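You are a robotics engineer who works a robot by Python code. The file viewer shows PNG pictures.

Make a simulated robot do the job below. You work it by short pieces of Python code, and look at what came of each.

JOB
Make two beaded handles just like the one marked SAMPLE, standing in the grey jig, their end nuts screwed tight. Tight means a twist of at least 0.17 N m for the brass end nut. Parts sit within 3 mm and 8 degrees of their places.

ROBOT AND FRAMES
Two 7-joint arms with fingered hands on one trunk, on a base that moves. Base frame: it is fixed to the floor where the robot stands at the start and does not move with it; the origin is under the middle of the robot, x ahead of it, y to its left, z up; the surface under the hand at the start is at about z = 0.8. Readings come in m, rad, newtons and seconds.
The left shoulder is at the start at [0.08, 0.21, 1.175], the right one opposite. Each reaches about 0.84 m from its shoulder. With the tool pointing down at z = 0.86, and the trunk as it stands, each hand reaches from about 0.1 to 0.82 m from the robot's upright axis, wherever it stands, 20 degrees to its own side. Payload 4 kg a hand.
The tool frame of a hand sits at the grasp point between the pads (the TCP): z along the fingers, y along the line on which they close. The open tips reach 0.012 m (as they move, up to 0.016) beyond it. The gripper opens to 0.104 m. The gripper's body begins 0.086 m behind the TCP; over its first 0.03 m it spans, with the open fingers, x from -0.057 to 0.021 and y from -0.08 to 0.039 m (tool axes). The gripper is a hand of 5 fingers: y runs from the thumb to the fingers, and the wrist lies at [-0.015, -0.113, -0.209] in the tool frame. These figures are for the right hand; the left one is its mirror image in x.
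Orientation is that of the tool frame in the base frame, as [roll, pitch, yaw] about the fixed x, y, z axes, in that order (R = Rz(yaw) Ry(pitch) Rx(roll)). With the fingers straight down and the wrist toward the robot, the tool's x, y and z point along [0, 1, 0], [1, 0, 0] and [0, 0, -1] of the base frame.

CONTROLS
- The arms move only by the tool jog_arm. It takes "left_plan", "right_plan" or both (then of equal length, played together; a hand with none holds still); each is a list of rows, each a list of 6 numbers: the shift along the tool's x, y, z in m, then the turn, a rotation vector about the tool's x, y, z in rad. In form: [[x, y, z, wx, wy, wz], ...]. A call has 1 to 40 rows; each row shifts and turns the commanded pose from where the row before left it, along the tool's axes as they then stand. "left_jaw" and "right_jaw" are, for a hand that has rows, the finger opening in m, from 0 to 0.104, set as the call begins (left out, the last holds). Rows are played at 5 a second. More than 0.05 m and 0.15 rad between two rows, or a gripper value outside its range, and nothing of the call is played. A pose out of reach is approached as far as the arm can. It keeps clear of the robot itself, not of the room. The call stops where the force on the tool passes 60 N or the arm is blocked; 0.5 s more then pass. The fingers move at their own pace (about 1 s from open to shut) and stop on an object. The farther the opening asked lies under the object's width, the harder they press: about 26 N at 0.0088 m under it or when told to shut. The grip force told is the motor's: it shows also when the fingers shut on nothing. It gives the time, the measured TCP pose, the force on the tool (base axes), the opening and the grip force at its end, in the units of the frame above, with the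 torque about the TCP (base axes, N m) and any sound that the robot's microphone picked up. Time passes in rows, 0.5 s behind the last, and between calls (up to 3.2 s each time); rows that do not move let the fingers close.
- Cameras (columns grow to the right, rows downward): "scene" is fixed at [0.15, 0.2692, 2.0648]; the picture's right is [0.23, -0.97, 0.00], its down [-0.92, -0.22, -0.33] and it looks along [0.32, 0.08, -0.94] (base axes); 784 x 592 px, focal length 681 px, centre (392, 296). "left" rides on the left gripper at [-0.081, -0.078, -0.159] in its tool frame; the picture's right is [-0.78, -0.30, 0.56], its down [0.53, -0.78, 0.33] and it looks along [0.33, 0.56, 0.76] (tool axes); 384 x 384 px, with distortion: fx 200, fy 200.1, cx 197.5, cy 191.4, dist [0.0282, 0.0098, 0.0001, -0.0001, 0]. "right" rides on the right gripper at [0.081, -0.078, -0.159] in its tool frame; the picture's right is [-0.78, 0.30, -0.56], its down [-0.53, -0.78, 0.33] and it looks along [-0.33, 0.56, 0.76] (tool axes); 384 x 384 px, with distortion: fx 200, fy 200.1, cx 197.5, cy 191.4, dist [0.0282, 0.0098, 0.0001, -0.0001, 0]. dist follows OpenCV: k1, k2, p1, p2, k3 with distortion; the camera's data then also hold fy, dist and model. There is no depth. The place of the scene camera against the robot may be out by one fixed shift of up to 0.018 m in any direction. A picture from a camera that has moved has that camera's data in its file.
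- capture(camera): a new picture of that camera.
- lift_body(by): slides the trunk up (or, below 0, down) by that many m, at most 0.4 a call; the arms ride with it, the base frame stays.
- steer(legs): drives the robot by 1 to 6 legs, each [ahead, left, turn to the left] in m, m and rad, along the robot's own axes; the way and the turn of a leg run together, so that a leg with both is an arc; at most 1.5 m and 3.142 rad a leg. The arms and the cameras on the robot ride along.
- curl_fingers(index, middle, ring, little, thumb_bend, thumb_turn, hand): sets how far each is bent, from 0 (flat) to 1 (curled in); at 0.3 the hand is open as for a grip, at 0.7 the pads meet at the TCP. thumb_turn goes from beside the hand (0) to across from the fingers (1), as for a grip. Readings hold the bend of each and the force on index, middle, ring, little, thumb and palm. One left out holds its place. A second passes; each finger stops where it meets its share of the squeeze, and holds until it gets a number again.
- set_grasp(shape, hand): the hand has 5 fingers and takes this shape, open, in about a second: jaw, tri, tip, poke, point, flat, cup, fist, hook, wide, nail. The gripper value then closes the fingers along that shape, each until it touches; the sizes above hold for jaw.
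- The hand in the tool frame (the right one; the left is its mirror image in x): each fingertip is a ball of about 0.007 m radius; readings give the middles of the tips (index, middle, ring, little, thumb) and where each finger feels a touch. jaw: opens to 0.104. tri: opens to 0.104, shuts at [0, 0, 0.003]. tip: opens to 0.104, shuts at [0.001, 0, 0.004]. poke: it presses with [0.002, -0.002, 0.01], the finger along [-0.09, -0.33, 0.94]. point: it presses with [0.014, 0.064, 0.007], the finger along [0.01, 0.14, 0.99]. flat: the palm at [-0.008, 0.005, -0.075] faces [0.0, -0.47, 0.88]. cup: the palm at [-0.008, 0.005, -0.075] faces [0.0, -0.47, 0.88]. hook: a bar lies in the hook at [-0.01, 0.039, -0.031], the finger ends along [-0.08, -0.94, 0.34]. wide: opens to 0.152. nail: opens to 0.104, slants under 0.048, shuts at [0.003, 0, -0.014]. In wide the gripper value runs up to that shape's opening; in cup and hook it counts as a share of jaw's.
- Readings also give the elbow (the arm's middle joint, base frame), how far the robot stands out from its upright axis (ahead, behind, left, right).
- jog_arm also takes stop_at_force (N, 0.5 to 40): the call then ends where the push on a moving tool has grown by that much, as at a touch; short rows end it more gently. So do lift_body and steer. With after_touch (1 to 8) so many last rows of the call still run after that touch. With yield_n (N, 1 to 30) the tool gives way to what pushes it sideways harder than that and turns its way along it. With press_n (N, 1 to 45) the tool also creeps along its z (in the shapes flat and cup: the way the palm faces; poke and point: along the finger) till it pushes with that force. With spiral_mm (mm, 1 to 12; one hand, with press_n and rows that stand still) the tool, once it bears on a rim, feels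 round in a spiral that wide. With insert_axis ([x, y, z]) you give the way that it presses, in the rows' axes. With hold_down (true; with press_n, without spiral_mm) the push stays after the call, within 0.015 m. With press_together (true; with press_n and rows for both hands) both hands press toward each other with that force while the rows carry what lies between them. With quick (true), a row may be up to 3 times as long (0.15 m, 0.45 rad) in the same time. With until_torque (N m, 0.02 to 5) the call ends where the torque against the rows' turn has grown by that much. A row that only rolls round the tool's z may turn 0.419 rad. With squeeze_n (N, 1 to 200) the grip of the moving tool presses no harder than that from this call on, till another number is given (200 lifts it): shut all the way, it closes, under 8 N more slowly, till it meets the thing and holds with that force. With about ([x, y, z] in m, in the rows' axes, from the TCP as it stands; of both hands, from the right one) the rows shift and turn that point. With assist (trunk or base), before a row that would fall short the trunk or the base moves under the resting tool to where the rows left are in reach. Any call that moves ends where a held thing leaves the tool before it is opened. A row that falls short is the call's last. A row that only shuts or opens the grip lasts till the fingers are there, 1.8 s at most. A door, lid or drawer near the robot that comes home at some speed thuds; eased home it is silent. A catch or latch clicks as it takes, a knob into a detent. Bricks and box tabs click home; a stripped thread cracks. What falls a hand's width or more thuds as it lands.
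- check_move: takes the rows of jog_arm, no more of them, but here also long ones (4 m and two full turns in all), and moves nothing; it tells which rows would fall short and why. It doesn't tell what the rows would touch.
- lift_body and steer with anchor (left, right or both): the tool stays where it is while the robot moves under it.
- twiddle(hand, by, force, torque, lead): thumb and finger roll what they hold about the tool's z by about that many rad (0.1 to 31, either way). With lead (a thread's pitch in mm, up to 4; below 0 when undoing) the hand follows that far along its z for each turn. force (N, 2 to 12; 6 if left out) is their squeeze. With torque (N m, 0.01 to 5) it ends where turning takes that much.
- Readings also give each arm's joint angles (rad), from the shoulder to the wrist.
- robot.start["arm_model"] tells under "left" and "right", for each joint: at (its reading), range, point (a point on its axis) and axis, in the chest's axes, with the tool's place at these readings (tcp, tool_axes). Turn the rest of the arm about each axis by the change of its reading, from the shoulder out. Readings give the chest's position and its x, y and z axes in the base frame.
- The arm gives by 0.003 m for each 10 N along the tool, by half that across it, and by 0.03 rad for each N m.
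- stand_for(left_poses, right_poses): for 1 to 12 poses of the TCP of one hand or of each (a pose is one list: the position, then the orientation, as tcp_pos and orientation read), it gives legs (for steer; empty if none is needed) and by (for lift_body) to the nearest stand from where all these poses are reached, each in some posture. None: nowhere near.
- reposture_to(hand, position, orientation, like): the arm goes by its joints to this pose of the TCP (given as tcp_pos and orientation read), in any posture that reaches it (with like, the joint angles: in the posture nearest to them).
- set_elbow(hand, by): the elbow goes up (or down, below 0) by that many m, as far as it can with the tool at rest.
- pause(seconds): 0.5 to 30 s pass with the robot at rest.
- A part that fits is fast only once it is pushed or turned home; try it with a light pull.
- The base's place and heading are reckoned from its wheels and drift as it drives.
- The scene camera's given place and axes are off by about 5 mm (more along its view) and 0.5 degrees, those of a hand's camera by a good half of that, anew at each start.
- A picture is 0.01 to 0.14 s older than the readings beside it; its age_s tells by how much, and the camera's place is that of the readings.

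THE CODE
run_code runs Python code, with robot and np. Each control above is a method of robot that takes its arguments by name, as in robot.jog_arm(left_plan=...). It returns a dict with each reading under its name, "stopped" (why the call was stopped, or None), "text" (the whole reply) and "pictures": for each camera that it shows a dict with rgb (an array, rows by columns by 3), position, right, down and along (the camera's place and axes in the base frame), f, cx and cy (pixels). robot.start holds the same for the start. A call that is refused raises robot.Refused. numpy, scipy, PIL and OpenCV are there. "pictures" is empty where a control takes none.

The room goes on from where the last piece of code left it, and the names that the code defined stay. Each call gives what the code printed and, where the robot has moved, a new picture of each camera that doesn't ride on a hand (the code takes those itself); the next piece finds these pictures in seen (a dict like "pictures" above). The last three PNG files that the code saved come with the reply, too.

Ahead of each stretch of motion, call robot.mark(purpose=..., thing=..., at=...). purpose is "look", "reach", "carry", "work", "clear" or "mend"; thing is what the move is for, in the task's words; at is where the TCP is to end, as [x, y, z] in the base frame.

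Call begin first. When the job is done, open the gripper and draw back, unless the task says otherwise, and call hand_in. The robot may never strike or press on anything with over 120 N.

Request:
begin()

```text
The code runs in /workdir/runs/start0.
clock: 0.0
left_tcp_pos: [0.3308, 0.3732, 1.0375]
left_orientation: [-3.14, 0.002, 1.569]
left_force: [-1.1, -0.3, 1.0]
left_torque: [0.03, 0.02, 0.04]
left_finger_gap: 0.1036
left_finger_force: 0.0
left_shape: jaw
left_bend: [0.3, 0.3, 0.3, 0.3, 0.3, 0.97]
left_finger forces: [0.0, 0.1, 0.0, 0.1, 0.1, 0.1]
left_fingertips: [[-0.0054, 0.0591, 0.0036], [0.0114, 0.0587, 0.0041], [0.0284, 0.0603, 0.0007], [0.0426, 0.0565, -0.019], [-0.0002, -0.0593, 0.0027]]
left_joint angles: [-1.375, -1.159, 2.215, 2.21, 1.396, -1.693, 0.227]
left_elbow: [0.0097, 0.471, 1.0417]
right_tcp_pos: [0.4932, 0.0167, 1.0711]
right_orientation: [-3.138, 0.001, 1.572]
right_force: [1.0, 1.4, 0.1]
right_torque: [-0.01, -0.01, -0.01]
right_finger_gap: 0.1033
right_finger_force: 0.0
right_shape: jaw
right_bend: [0.3, 0.3, 0.3, 0.3, 0.3, 0.97]
right_finger forces: [0.0, 0.0, 0.0, 0.0, 0.0, 0.1]
right_fingertips: [[0.0064, 0.0582, 0.0029], [-0.0112, 0.0587, 0.0033], [-0.028, 0.0593, -0.0008], [-0.0428, 0.0572, -0.0187], [0.0002, -0.0592, 0.0014]]
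right_joint angles: [0.033, 1.34, -0.915, 1.644, 0.613, -2.014, 1.059]
right_elbow: [0.369, -0.2367, 1.0956]
trunk travel left (down, up): [-0.55, 0.29]
robot x, y, heading: [0.0016, -0.0045, -0.003]
stands out: [0.569, 0.27, 0.539, 0.298]
chest position: [0.0034, 0.0022, 1.176]
chest axes: [[1.0, 0.0, -0.002], [0.0, 1.0, -0.0013], [0.002, 0.0013, 1.0]]
at 0 s; pictures: scene
```

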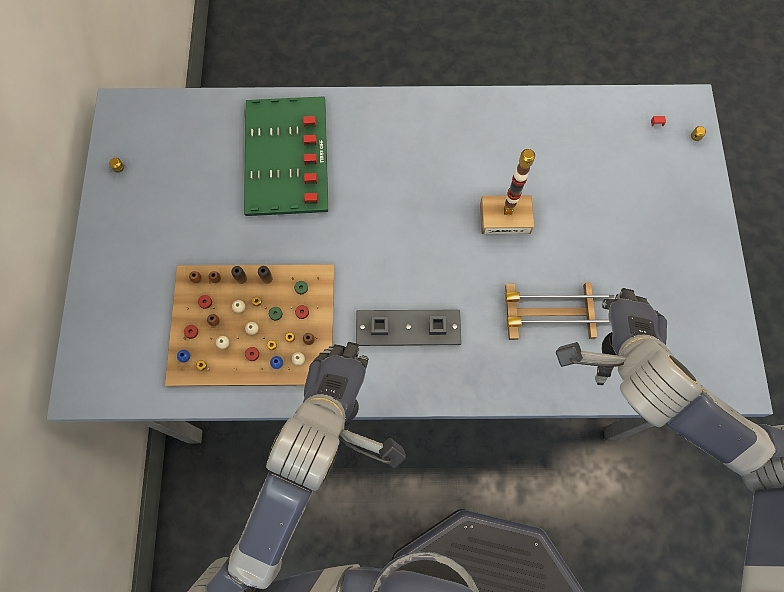

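```python
import numpy as np, cv2, os
from PIL import Image
print(robot.start.keys())
s=robot.start['pictures']['scene']
print({k:v for k,v in s.items() if k!='rgb'})
def save(rgb,name,box=None,k=1):
    im=Image.fromarray(np.asarray(rgb).astype(np.uint8))
    if box: im=im.crop(box)
    if k!=1: im=im.resize((int(im.width*k),int(im.height*k)),Image.BICUBIC)
    im.save(name)
save(s['rgb'],'a.png',(460,135,560,245),9)
save(s['rgb'],'b.png',(155,250,345,395),6)
save(s['rgb'],'c.png',(345,270,635,360),4)
print(robot.start['arm_model'])
print([m for m in dir(robot) if not m.startswith('_')])
```

```text
dict_keys(['stopped', 'text', 'clock', 'left_tcp_pos', 'left_orientation', 'left_force', 'left_torque', 'left_finger_gap', 'left_finger_force', 'left_shape', 'left_bend', 'left_finger forces', 'left_fingertips', 'left_joint angles', 'left_elbow', 'right_tcp_pos', 'right_orientation', 'right_force', 'right_torque', 'right_finger_gap', 'right_finger_force', 'right_shape', 'right_bend', 'right_finger forces', 'right_fingertips', 'right_joint angles', 'right_elbow', 'trunk travel left (down, up)', 'robot x, y, heading', 'stands out', 'chest position', 'chest axes', 'pictures', 'arm_model'])
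{'position': array([0.15  , 0.2692, 2.0648]), 'right': array([ 0.234 , -0.9722,  0.    ]), 'down': array([-0.9186, -0.2211, -0.3275]), 'along': array([ 0.3184,  0.0766, -0.9449]), 'f': 680.7, 'cx': 392.0, 'cy': 296.0, 'age_s': 0.103}
{'left': {'at': [-1.37514, -1.1596, 2.215, 2.20976, 1.39609, -1.69384, 0.22672], 'range': [[-1.8675, 1.8675], [-1.15192, 2.16421], [-2.56563, 2.56563], [0.03491, 2.56563], [-2.86234, 2.86234], [-2.00713, 2.00713], [-3.00197, 3.00197]], 'point': [[0.0775, 0.2084, 0.0705], [0.0776, 0.2085, 0.0005], [0.0616, 0.2895, -0.0354], [0.0096, 0.4706, -0.1302], [0.0706, 0.4301, -0.065], [0.2128, 0.3845, 0.074], [0.2551, 0.3846, 0.0182]], 'axis': [[-0.002, -0.0013, 1.0], [-0.9809, -0.1945, -0.0022], [0.1775, -0.8997, 0.3989], [0.6527, -0.1958, -0.7319], [-0.697, 0.2233, -0.6814], [-0.1789, -0.9744, -0.1363], [-0.6036, -0.0007, 0.7973]], 'slides': [False, False, False, False, False, False, False], 'tcp': [0.3268, 0.3697, -0.135], 'tool_axes': [[-0.0004, 1.0, 0.0006], [1.0, 0.0004, 0.0022], [0.0022, 0.0006, -1.0]]}, 'right': {'at': [0.03368, 1.34024, -0.9149, 1.6434, 0.61226, -2.01341, 1.05889], 'range': [[-1.8675, 1.8675], [-1.15192, 2.16421], [-2.56563, 2.56563], [0.03491, 2.56563], [-2.86234, 2.86234], [-2.00713, 2.00713], [-3.00197, 3.00197]], 'point': [[0.0775, -0.2116, 0.07], [0.0776, -0.2115, 0.0], [0.1652, -0.2144, -0.0204], [0.3663, -0.237, -0.0799], [0.3557, -0.1619, -0.0177], [0.3748, -0.0014, 0.1067], [0.4171, -0.0013, 0.051]], 'axis': [[0.002, 0.0013, -1.0], [-0.0337, -0.9994, -0.0013], [0.9735, -0.0325, -0.2265], [0.1589, -0.6165, 0.7711], [0.0938, 0.7869, 0.6099], [0.6948, -0.4904, 0.526], [0.6042, 0.0014, -0.7968]], 'slides': [False, False, False, False, False, False, False], 'tcp': [0.4889, 0.014, -0.1021], 'tool_axes': [[-0.0003, 1.0, 0.0015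], [1.0, 0.0003, 0.003], [0.003, 0.0015, -1.0]]}}
['Refused', 'start']
at 0 s; pictures: a.png, b.png, c.png
```

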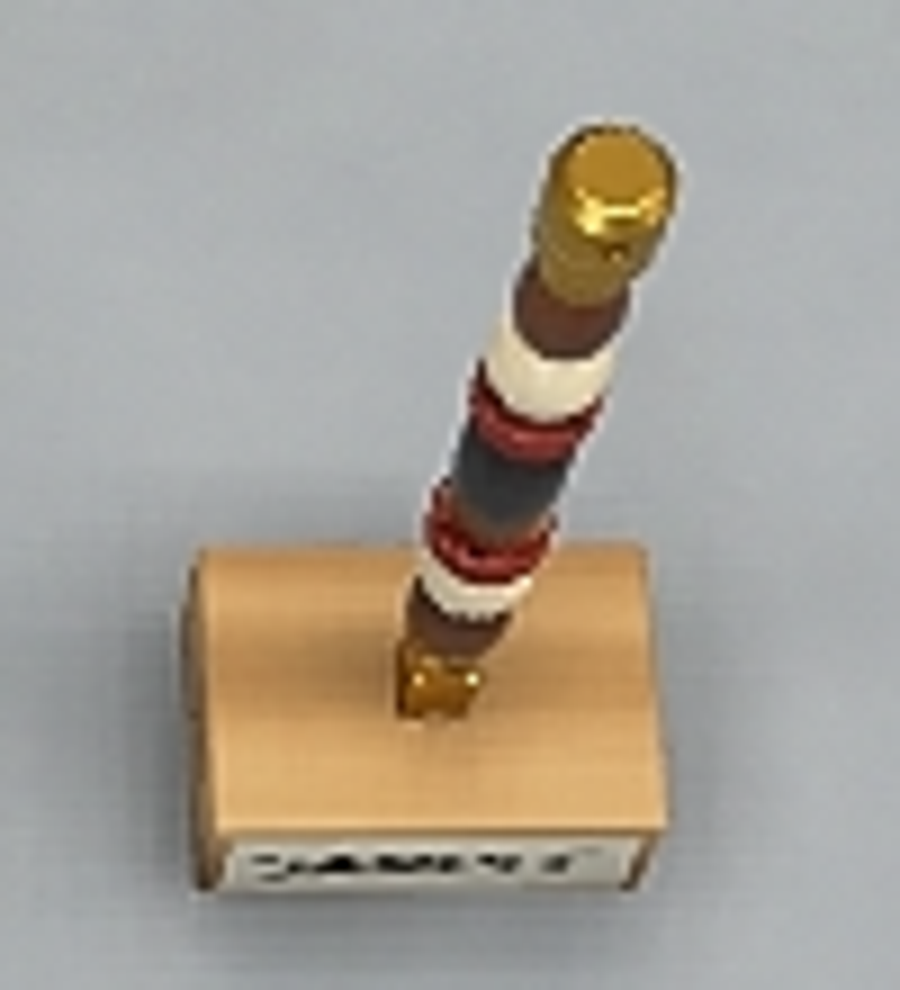

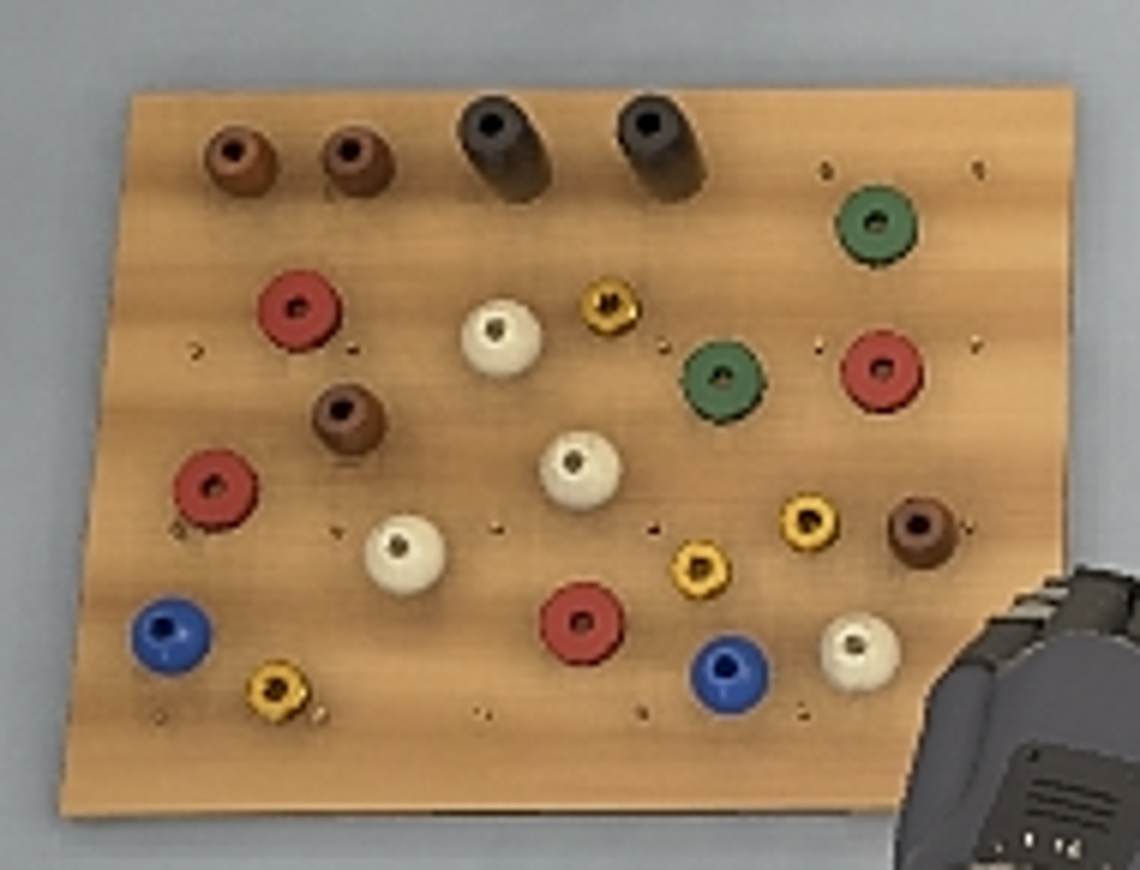

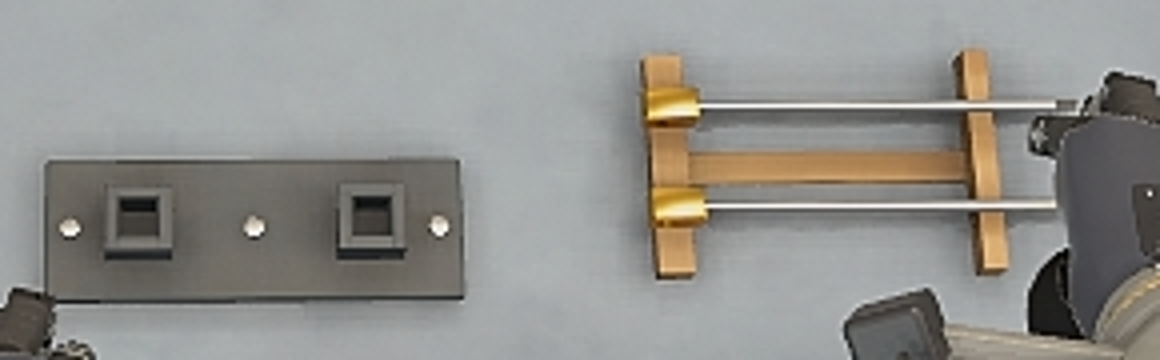

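```python
L0=robot.capture(camera='left'); R0=robot.capture(camera='right')
print(L0.keys()); print(L0['text'])
for n,r in (('left',L0),('right',R0)):
    p=r['pictures'][n]
    print({k:v for k,v in p.items() if k!='rgb'})
    save(p['rgb'],n+'.png',None,2.5)
```

```text
dict_keys(['stopped', 'text', 'taken', 'pictures'])
taken
{'position': array([0.2524, 0.2902, 1.1984]), 'right': array([-0.2953, -0.7775, -0.5553]), 'down': array([-0.7775,  0.5333, -0.3331]), 'along': array([ 0.5552,  0.3334, -0.762 ]), 'f': 200.0, 'cx': 197.5, 'cy': 191.4, 'fy': 200.1, 'dist': array([ 0.0282,  0.0098,  0.0001, -0.0001,  0.    ]), 'model': 'radial', 'age_s': 0.033}
{'position': array([0.4144, 0.0989, 1.2288]), 'right': array([ 0.2964, -0.7759,  0.5569]), 'down': array([-0.7777, -0.5346, -0.3307]), 'along': array([ 0.5544, -0.3351, -0.7618]), 'f': 200.0, 'cx': 197.5, 'cy': 191.4, 'fy': 200.1, 'dist': array([ 0.0282,  0.0098,  0.0001, -0.0001,  0.    ]), 'model': 'radial', 'age_s': 0.034}
at 0 s; pictures: left.png, right.png
```

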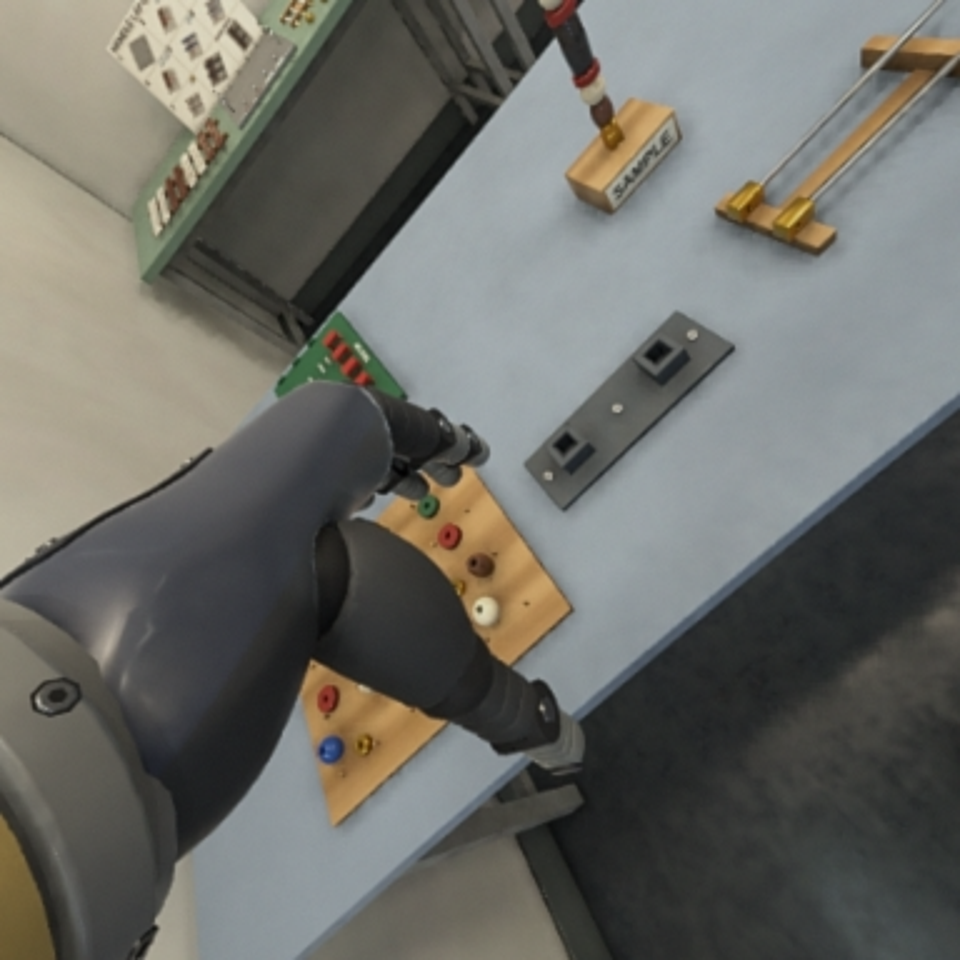

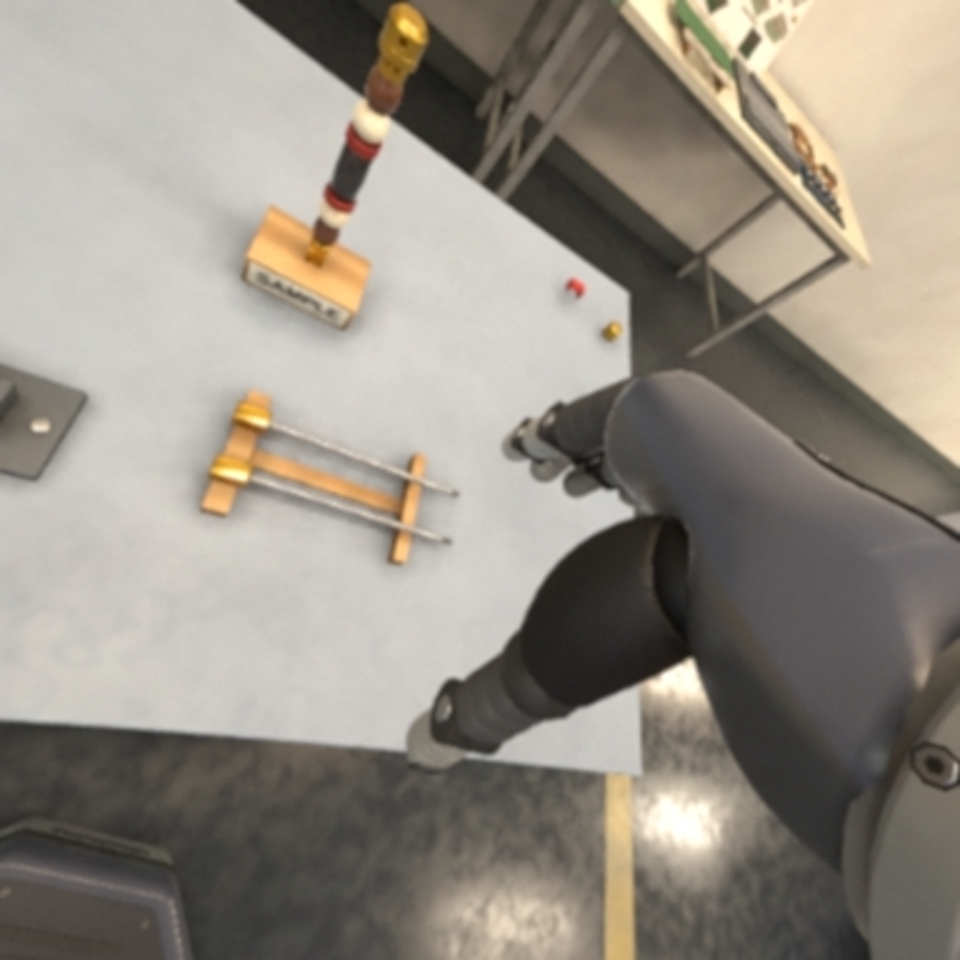

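```python
def grab(cam,n=6):
    ps=[robot.capture(camera=cam)['pictures'][cam] for i in range(n)]
    p=dict(ps[-1]); p['rgb']=np.mean([q['rgb'].astype(np.float32) for q in ps],0)
    return p
S0=grab('scene',8); Lp0=grab('left',8); Rp0=grab('right',8)
def crop(p,box,k,name=None,grid=None):
    a=np.clip(p['rgb'],0,255).astype(np.float32)
    x0,y0,x1,y1=box
    M=np.array([[k,0,-(x0)*k+ (k-1)/2],[0,k,-(y0)*k+(k-1)/2]],np.float32)
    o=cv2.warpAffine(a,M,(int((x1-x0)*k),int((y1-y0)*k)),flags=cv2.INTER_CUBIC)
    o=np.clip(o,0,255).astype(np.uint8).copy()
    if grid:
        for x in range((x0//grid+1)*grid,x1,grid):
            X=int(round((x-x0)*k+(k-1)/2)); cv2.line(o,(X,0),(X,8),(255,0,255),1); cv2.putText(o,str(x),(X-12,20),0,0.4,(255,0,255),1)
        for y in range((y0//grid+1)*grid,y1,grid):
            Y=int(round((y-y0)*k+(k-1)/2)); cv2.line(o,(0,Y),(8,Y),(255,0,255),1); cv2.putText(o,str(y),(10,Y+4),0,0.4,(255,0,255),1)
    if name: Image.fromarray(o).save(name)
    return o
crop(Rp0,(95,0,190,135),8,'a.png',10)
crop(Lp0,(205,0,295,95),10,'b.png',10)
crop(S0,(475,140,555,245),10,'c.png',10);
```

```text
at 0 s; pictures: a.png, b.png, c.png
```

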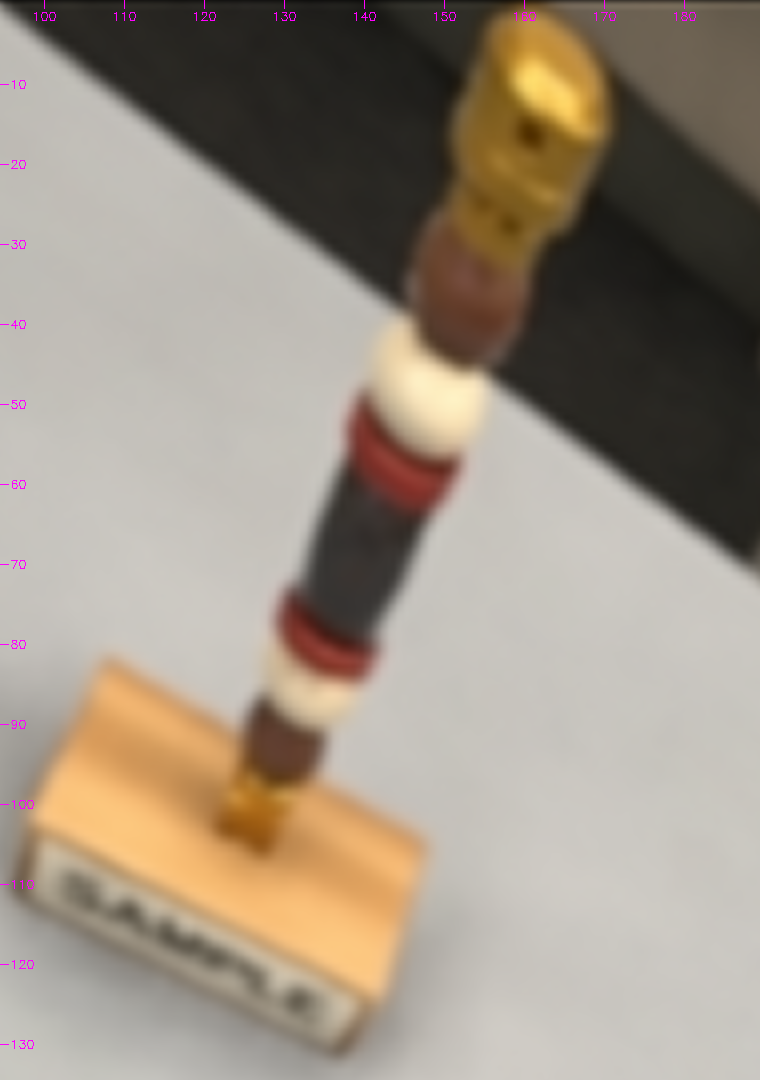

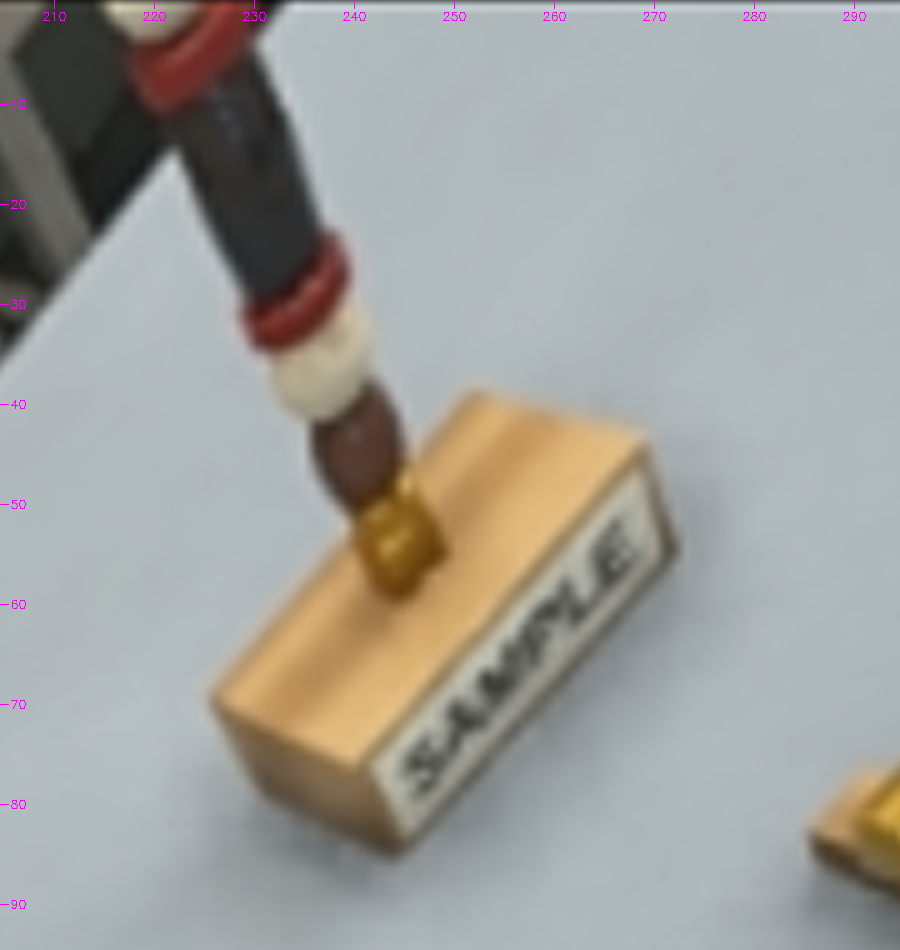

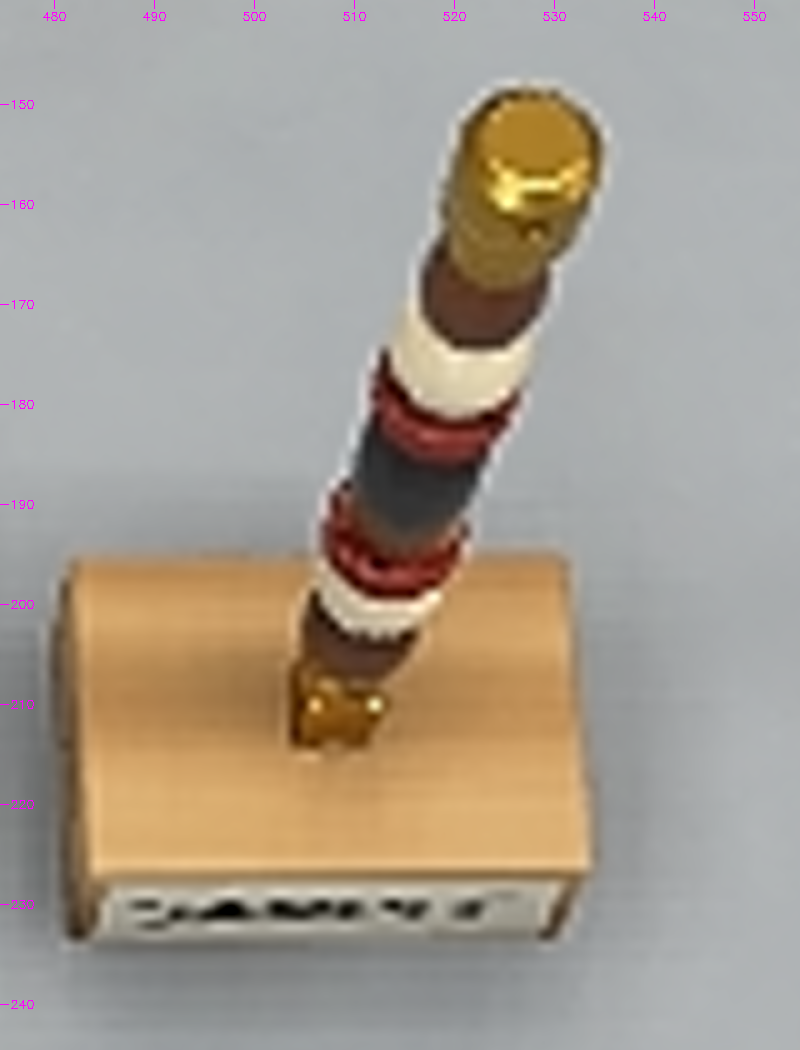

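```python
from scipy.spatial.transform import Rotation as Rot
def ray(p,u,v):
    if 'dist' in p:
        K=np.array([[p['f'],0,p['cx']],[0,p['fy'],p['cy']],[0,0,1]])
        x,y=cv2.undistortPoints(np.array([[[u,v]]],float),K,np.array(p['dist'],float))[0,0]
    else:
        x,y=(u-p['cx'])/p['f'],(v-p['cy'])/p['f']
    d=np.array(p['right'])*x+np.array(p['down'])*y+np.array(p['along'])
    return np.array(p['position'],float),d/np.linalg.norm(d)
def onz(p,u,v,z):
    o,d=ray(p,u,v); return o+d*(z-o[2])/d[2]
def proj(p,X):
    X=np.atleast_2d(X)-np.array(p['position'])
    c=np.stack([X@p['right'],X@p['down'],X@p['along']],1)
    x,y=c[:,0]/c[:,2],c[:,1]/c[:,2]
    if 'dist' in p:
        k1,k2,p1,p2,k3=p['dist']; r2=x*x+y*y; g=1+k1*r2+k2*r2**2+k3*r2**3
        x,y=x*g+2*p1*x*y+p2*(r2+2*x*x),y*g+p1*(r2+2*y*y)+2*p2*x*y
    return np.stack([x*p['f']+p['cx'],y*p.get('fy',p['f'])+p['cy']],1)
def tri(obs):
    A=np.zeros((3,3));b=np.zeros(3);rs=[]
    for p,u,v in obs:
        o,d=ray(p,u,v); P=np.eye(3)-np.outer(d,d); A+=P;b+=P@o; rs.append((o,P))
    X=np.linalg.solve(A,b)
    return X,[float(np.linalg.norm(P@(X-o))) for o,P in rs]
np.set_printoptions(precision=4,suppress=True,linewidth=160)
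crop(S0,(350,275,470,355),10,'a.png',10)
crop(Lp0,(205,115,300,210),10,'b.png',10)
crop(Rp0,(0,135,195,235),7,'c.png',10);
```

```text
at 0 s; pictures: a.png, b.png, c.png
```

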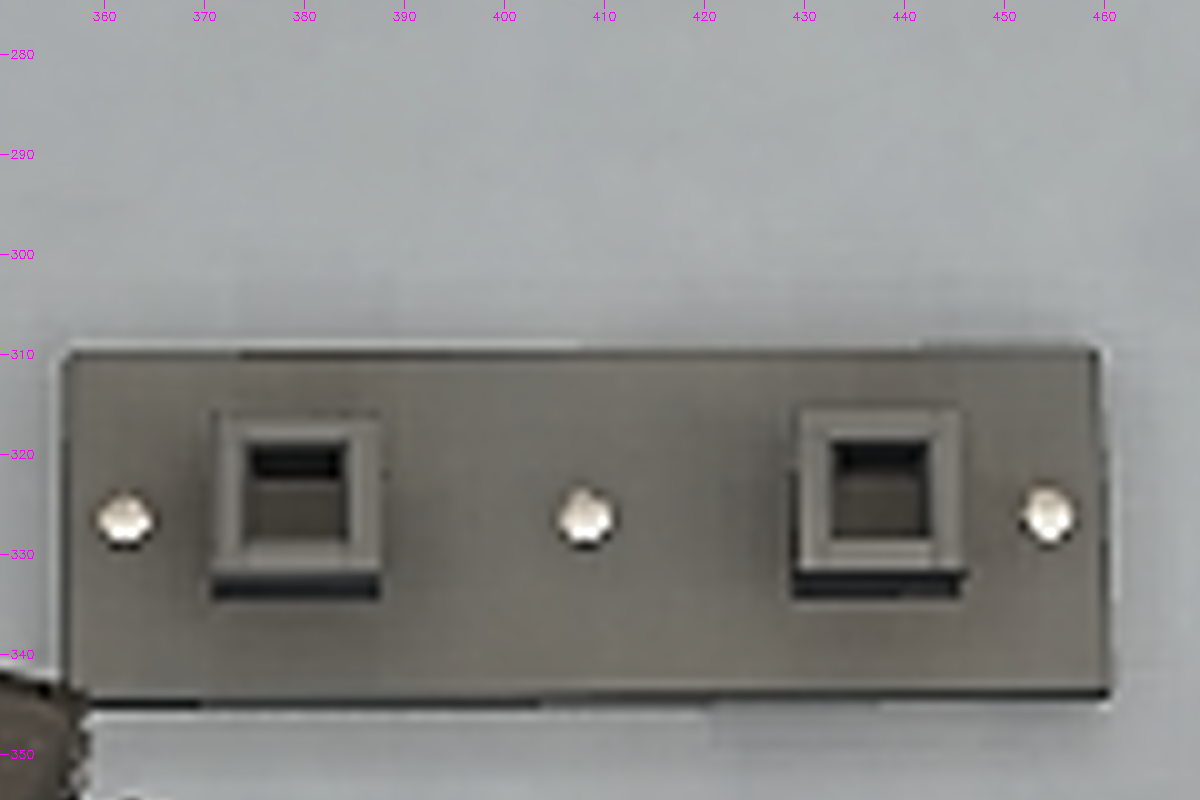

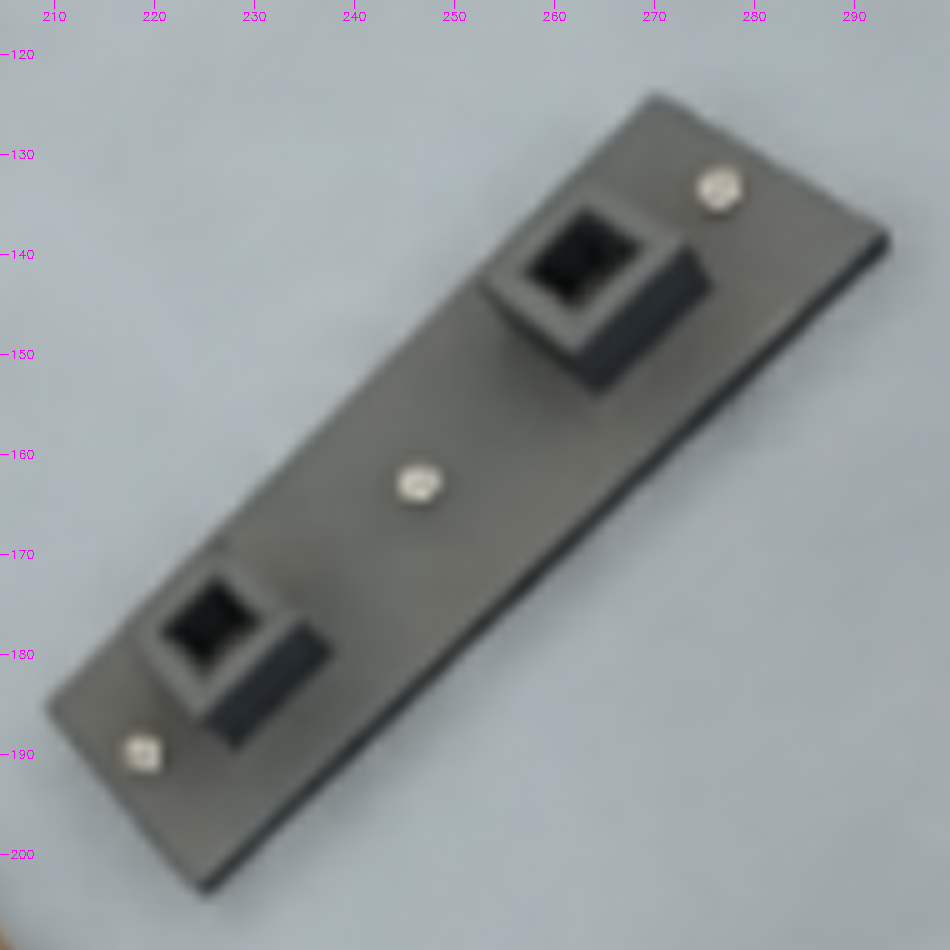

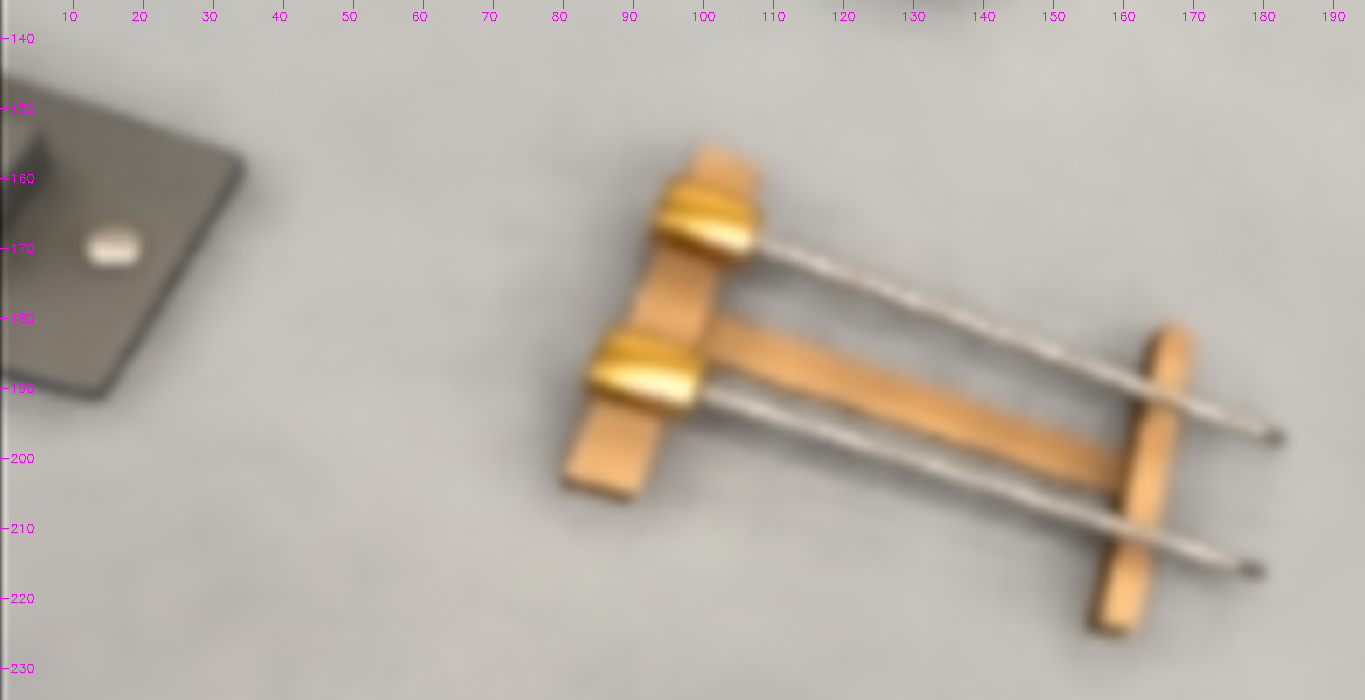

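```python
a=crop(S0,(100,150,135,180),14,None,10); b=crop(S0,(645,110,715,150),14,None,10); c=crop(Rp0,(220,105,260,145),14,None,10)
H=max(x.shape[0] for x in (a,b,c))
Image.fromarray(np.hstack([np.pad(x,((0,H-x.shape[0]),(0,4),(0,0))) for x in (a,b,c)])).save('a.png')
crop(S0,(495,275,625,345),10,'b.png',10)
crop(Lp0,(280,0,384,105),10,'c.png',10);
```

```text
at 0 s; pictures: b.png, c.png
```

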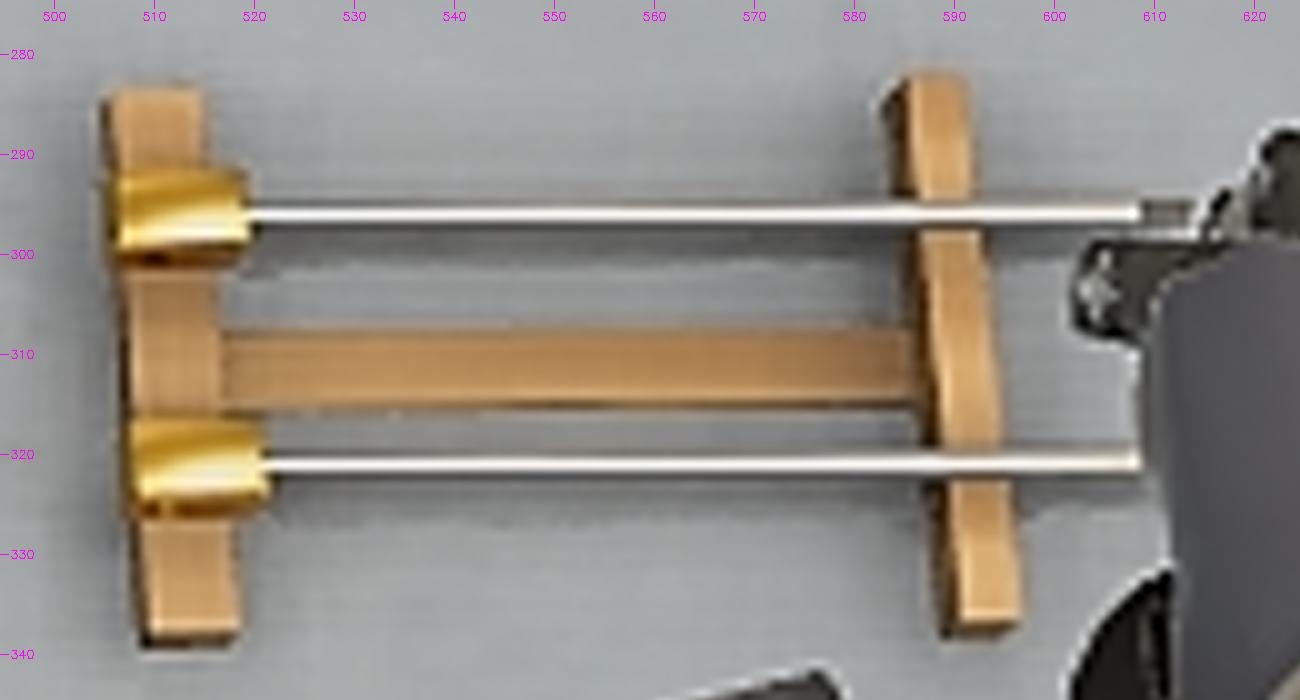

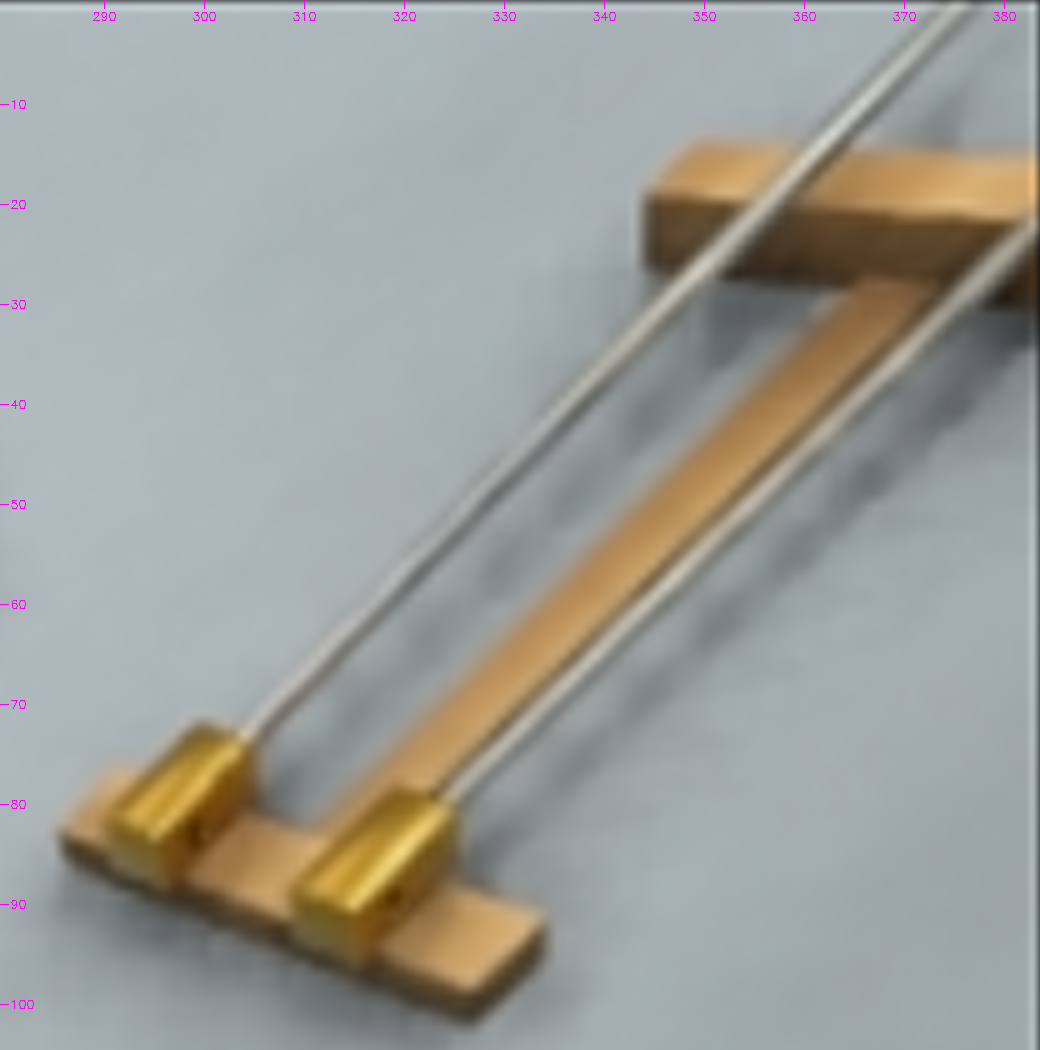

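View /workdir/runs/start0/a.png

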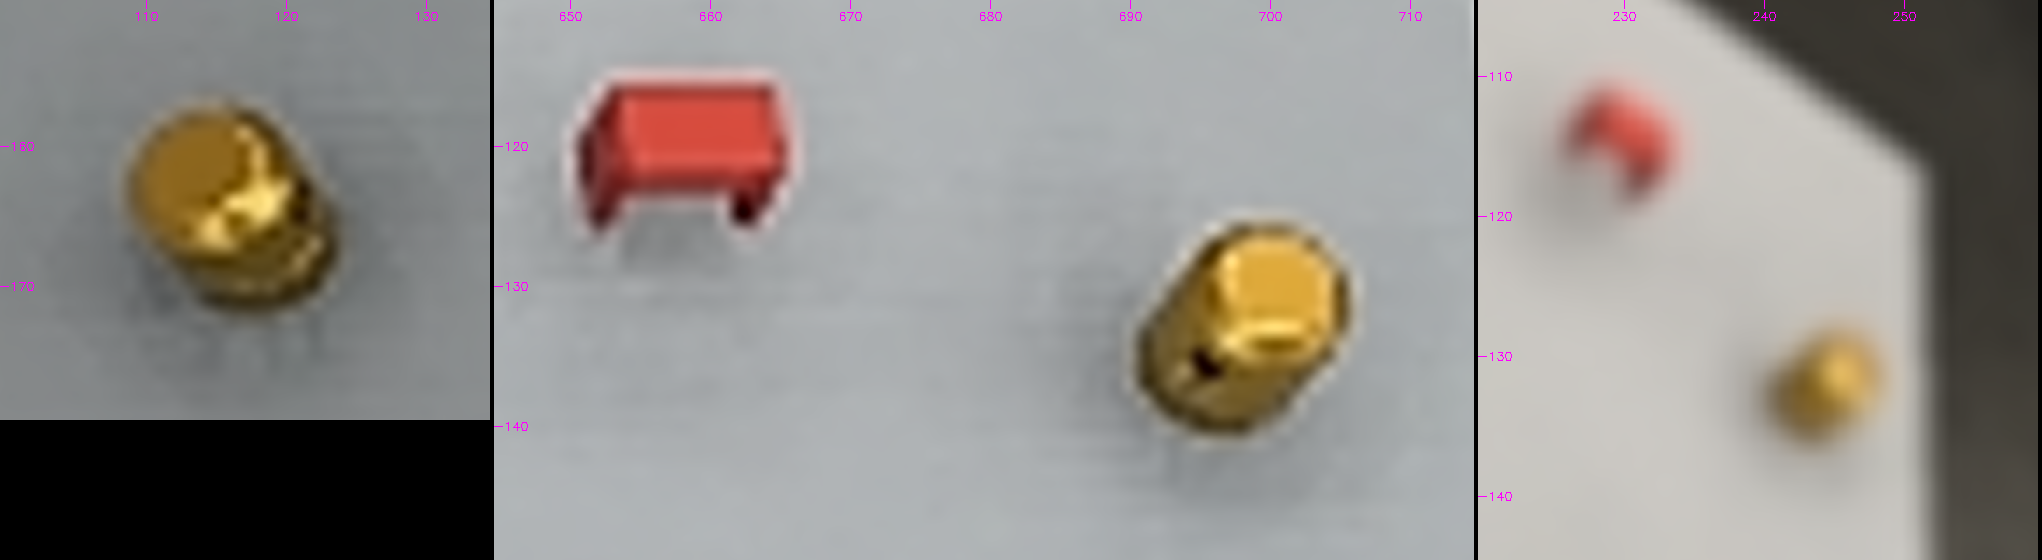

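```python
pts={
 'screwL':[(S0,362.1,326.6),(Lp0,218.9,189.9)],
 'screwM':[(S0,408.1,326.4),(Lp0,246.5,162.9)],
 'screwR':[(S0,454.4,326.1),(Lp0,276.5,133.5),(Rp0,15.8,170.0)],
 'sockL':[(S0,379.1,323.7),(Lp0,225.6,177.0)],
 'sockR':[(S0,437.5,323.5),(Lp0,262.9,140.4)],
 'jigFR':[(S0,459.5,309.6),(Lp0,270.3,123.8),(Rp0,34.5,157.3)],
 'jigNR':[(S0,460.6,343.5),(Lp0,293.4,137.5),(Rp0,13.5,191)],
 'smpNL':[(S0,483.7,226.7),(Lp0,240.3,76.2),(Rp0,98.5,102)],
 'smpNR':[(S0,533.6,226.5),(Lp0,269.3,43.5),(Rp0,142.3,124.5)],
 'smpFR':[(S0,531.3,195.3),(Lp0,252.5,38.5),(Rp0,148,105.3)],
 'smpFL':[(S0,482,195.5),(Lp0,225.7,69),(Rp0,108,81.7)],
 'smpTop':[(S0,528.2,154),(Rp0,163,8)],
 'rodA_base':[(S0,519.3,296.1),(Lp0,303.5,74.2),(Rp0,107,169.2)],
 'rodB_base':[(S0,521,321),(Lp0,323,79.8),(Rp0,99.5,190.7)],
 'rodA_tip':[(S0,613.6,295.8),(Rp0,183,197.3)],
 'rackNL':[(S0,509.3,337.8),(Lp0,327,98.7),(Rp0,80.3,202)],
 'nutR':[(S0,700.7,130),(Rp0,245.5,131)],
 'green1':[(S0,301.1,287.0),(Lp0,171.2,202.3)],
 'red_r':[(S0,302,311.7),(Lp0,180,214.3)],
}
for k,o in pts.items():
    X,e=tri(o); print(k,X,np.round(np.array(e)*1000,1))
    if len(o)==3: 
        X,e=tri(o[1:]); print('    hands',X,np.round(np.array(e)*1000,1))
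crop(Lp0,(115,180,235,335),7,'a.png',10);
```

```text
screwL [0.4993 0.4088 0.814 ] [3.4 3.4]
screwM [0.5179 0.3232 0.8177] [2.8 2.8]
screwR [0.541  0.2377 0.8133] [2.5 1.9 0.9]
    hands [0.5409 0.2363 0.8144] [0.6 0.6]
sockL [0.5068 0.3767 0.8325] [3.3 3.3]
sockR [0.5306 0.2698 0.8354] [2.9 2.9]
jigFR [0.5768 0.2347 0.8097] [2.6 2.3 0.8]
    hands [0.5762 0.2332 0.8112] [1. 1.]
jigNR [0.5103 0.2187 0.8107] [2.8 2.4 0.8]
    hands [0.5099 0.2172 0.8121] [1. 1.]
smpNL [0.7482 0.2227 0.834 ] [3.5 3.9 0.7]
    hands [0.7439 0.2206 0.8377] [1.8 1.8]
smpNR [0.7726 0.1266 0.8327] [3.3 3.4 1.5]
    hands [0.7716 0.125  0.8335] [2. 2.]
smpFR [0.8389 0.1423 0.8328] [3.9 4.5 0.8]
    hands [0.8324 0.1409 0.8372] [2.2 2.2]
smpFL [0.8148 0.2388 0.8348] [3.9 4.3 0.6]
    hands [0.8086 0.2362 0.8395] [1.7 1.7]
smpTop [0.7947 0.1855 1.0504] [0.6 0.6]
rodA_base [0.624  0.1286 0.8242] [2.7 3.3 0.7]
    hands [0.6221 0.1277 0.8259] [1.9 1.9]
rodB_base [0.5749 0.1169 0.8272] [2.6 1.9 0.9]
    hands [0.5745 0.1156 0.8274] [0.7 0.7]
rodA_tip [ 0.6662 -0.0455  0.8286] [1. 1.]
rackNL [0.5418 0.1316 0.8138] [2.1 2.5 1.3]
    hands [0.5418 0.1305 0.8137] [1.6 1.6]
nutR [ 1.0867 -0.1809  0.8148] [1.7 1.7]
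green1 [0.5505 0.5455 0.8133] [3.2 3.2]
red_r [0.5028 0.5301 0.8121] [3.4 3.4]
at 0 s; pictures: a.png
```

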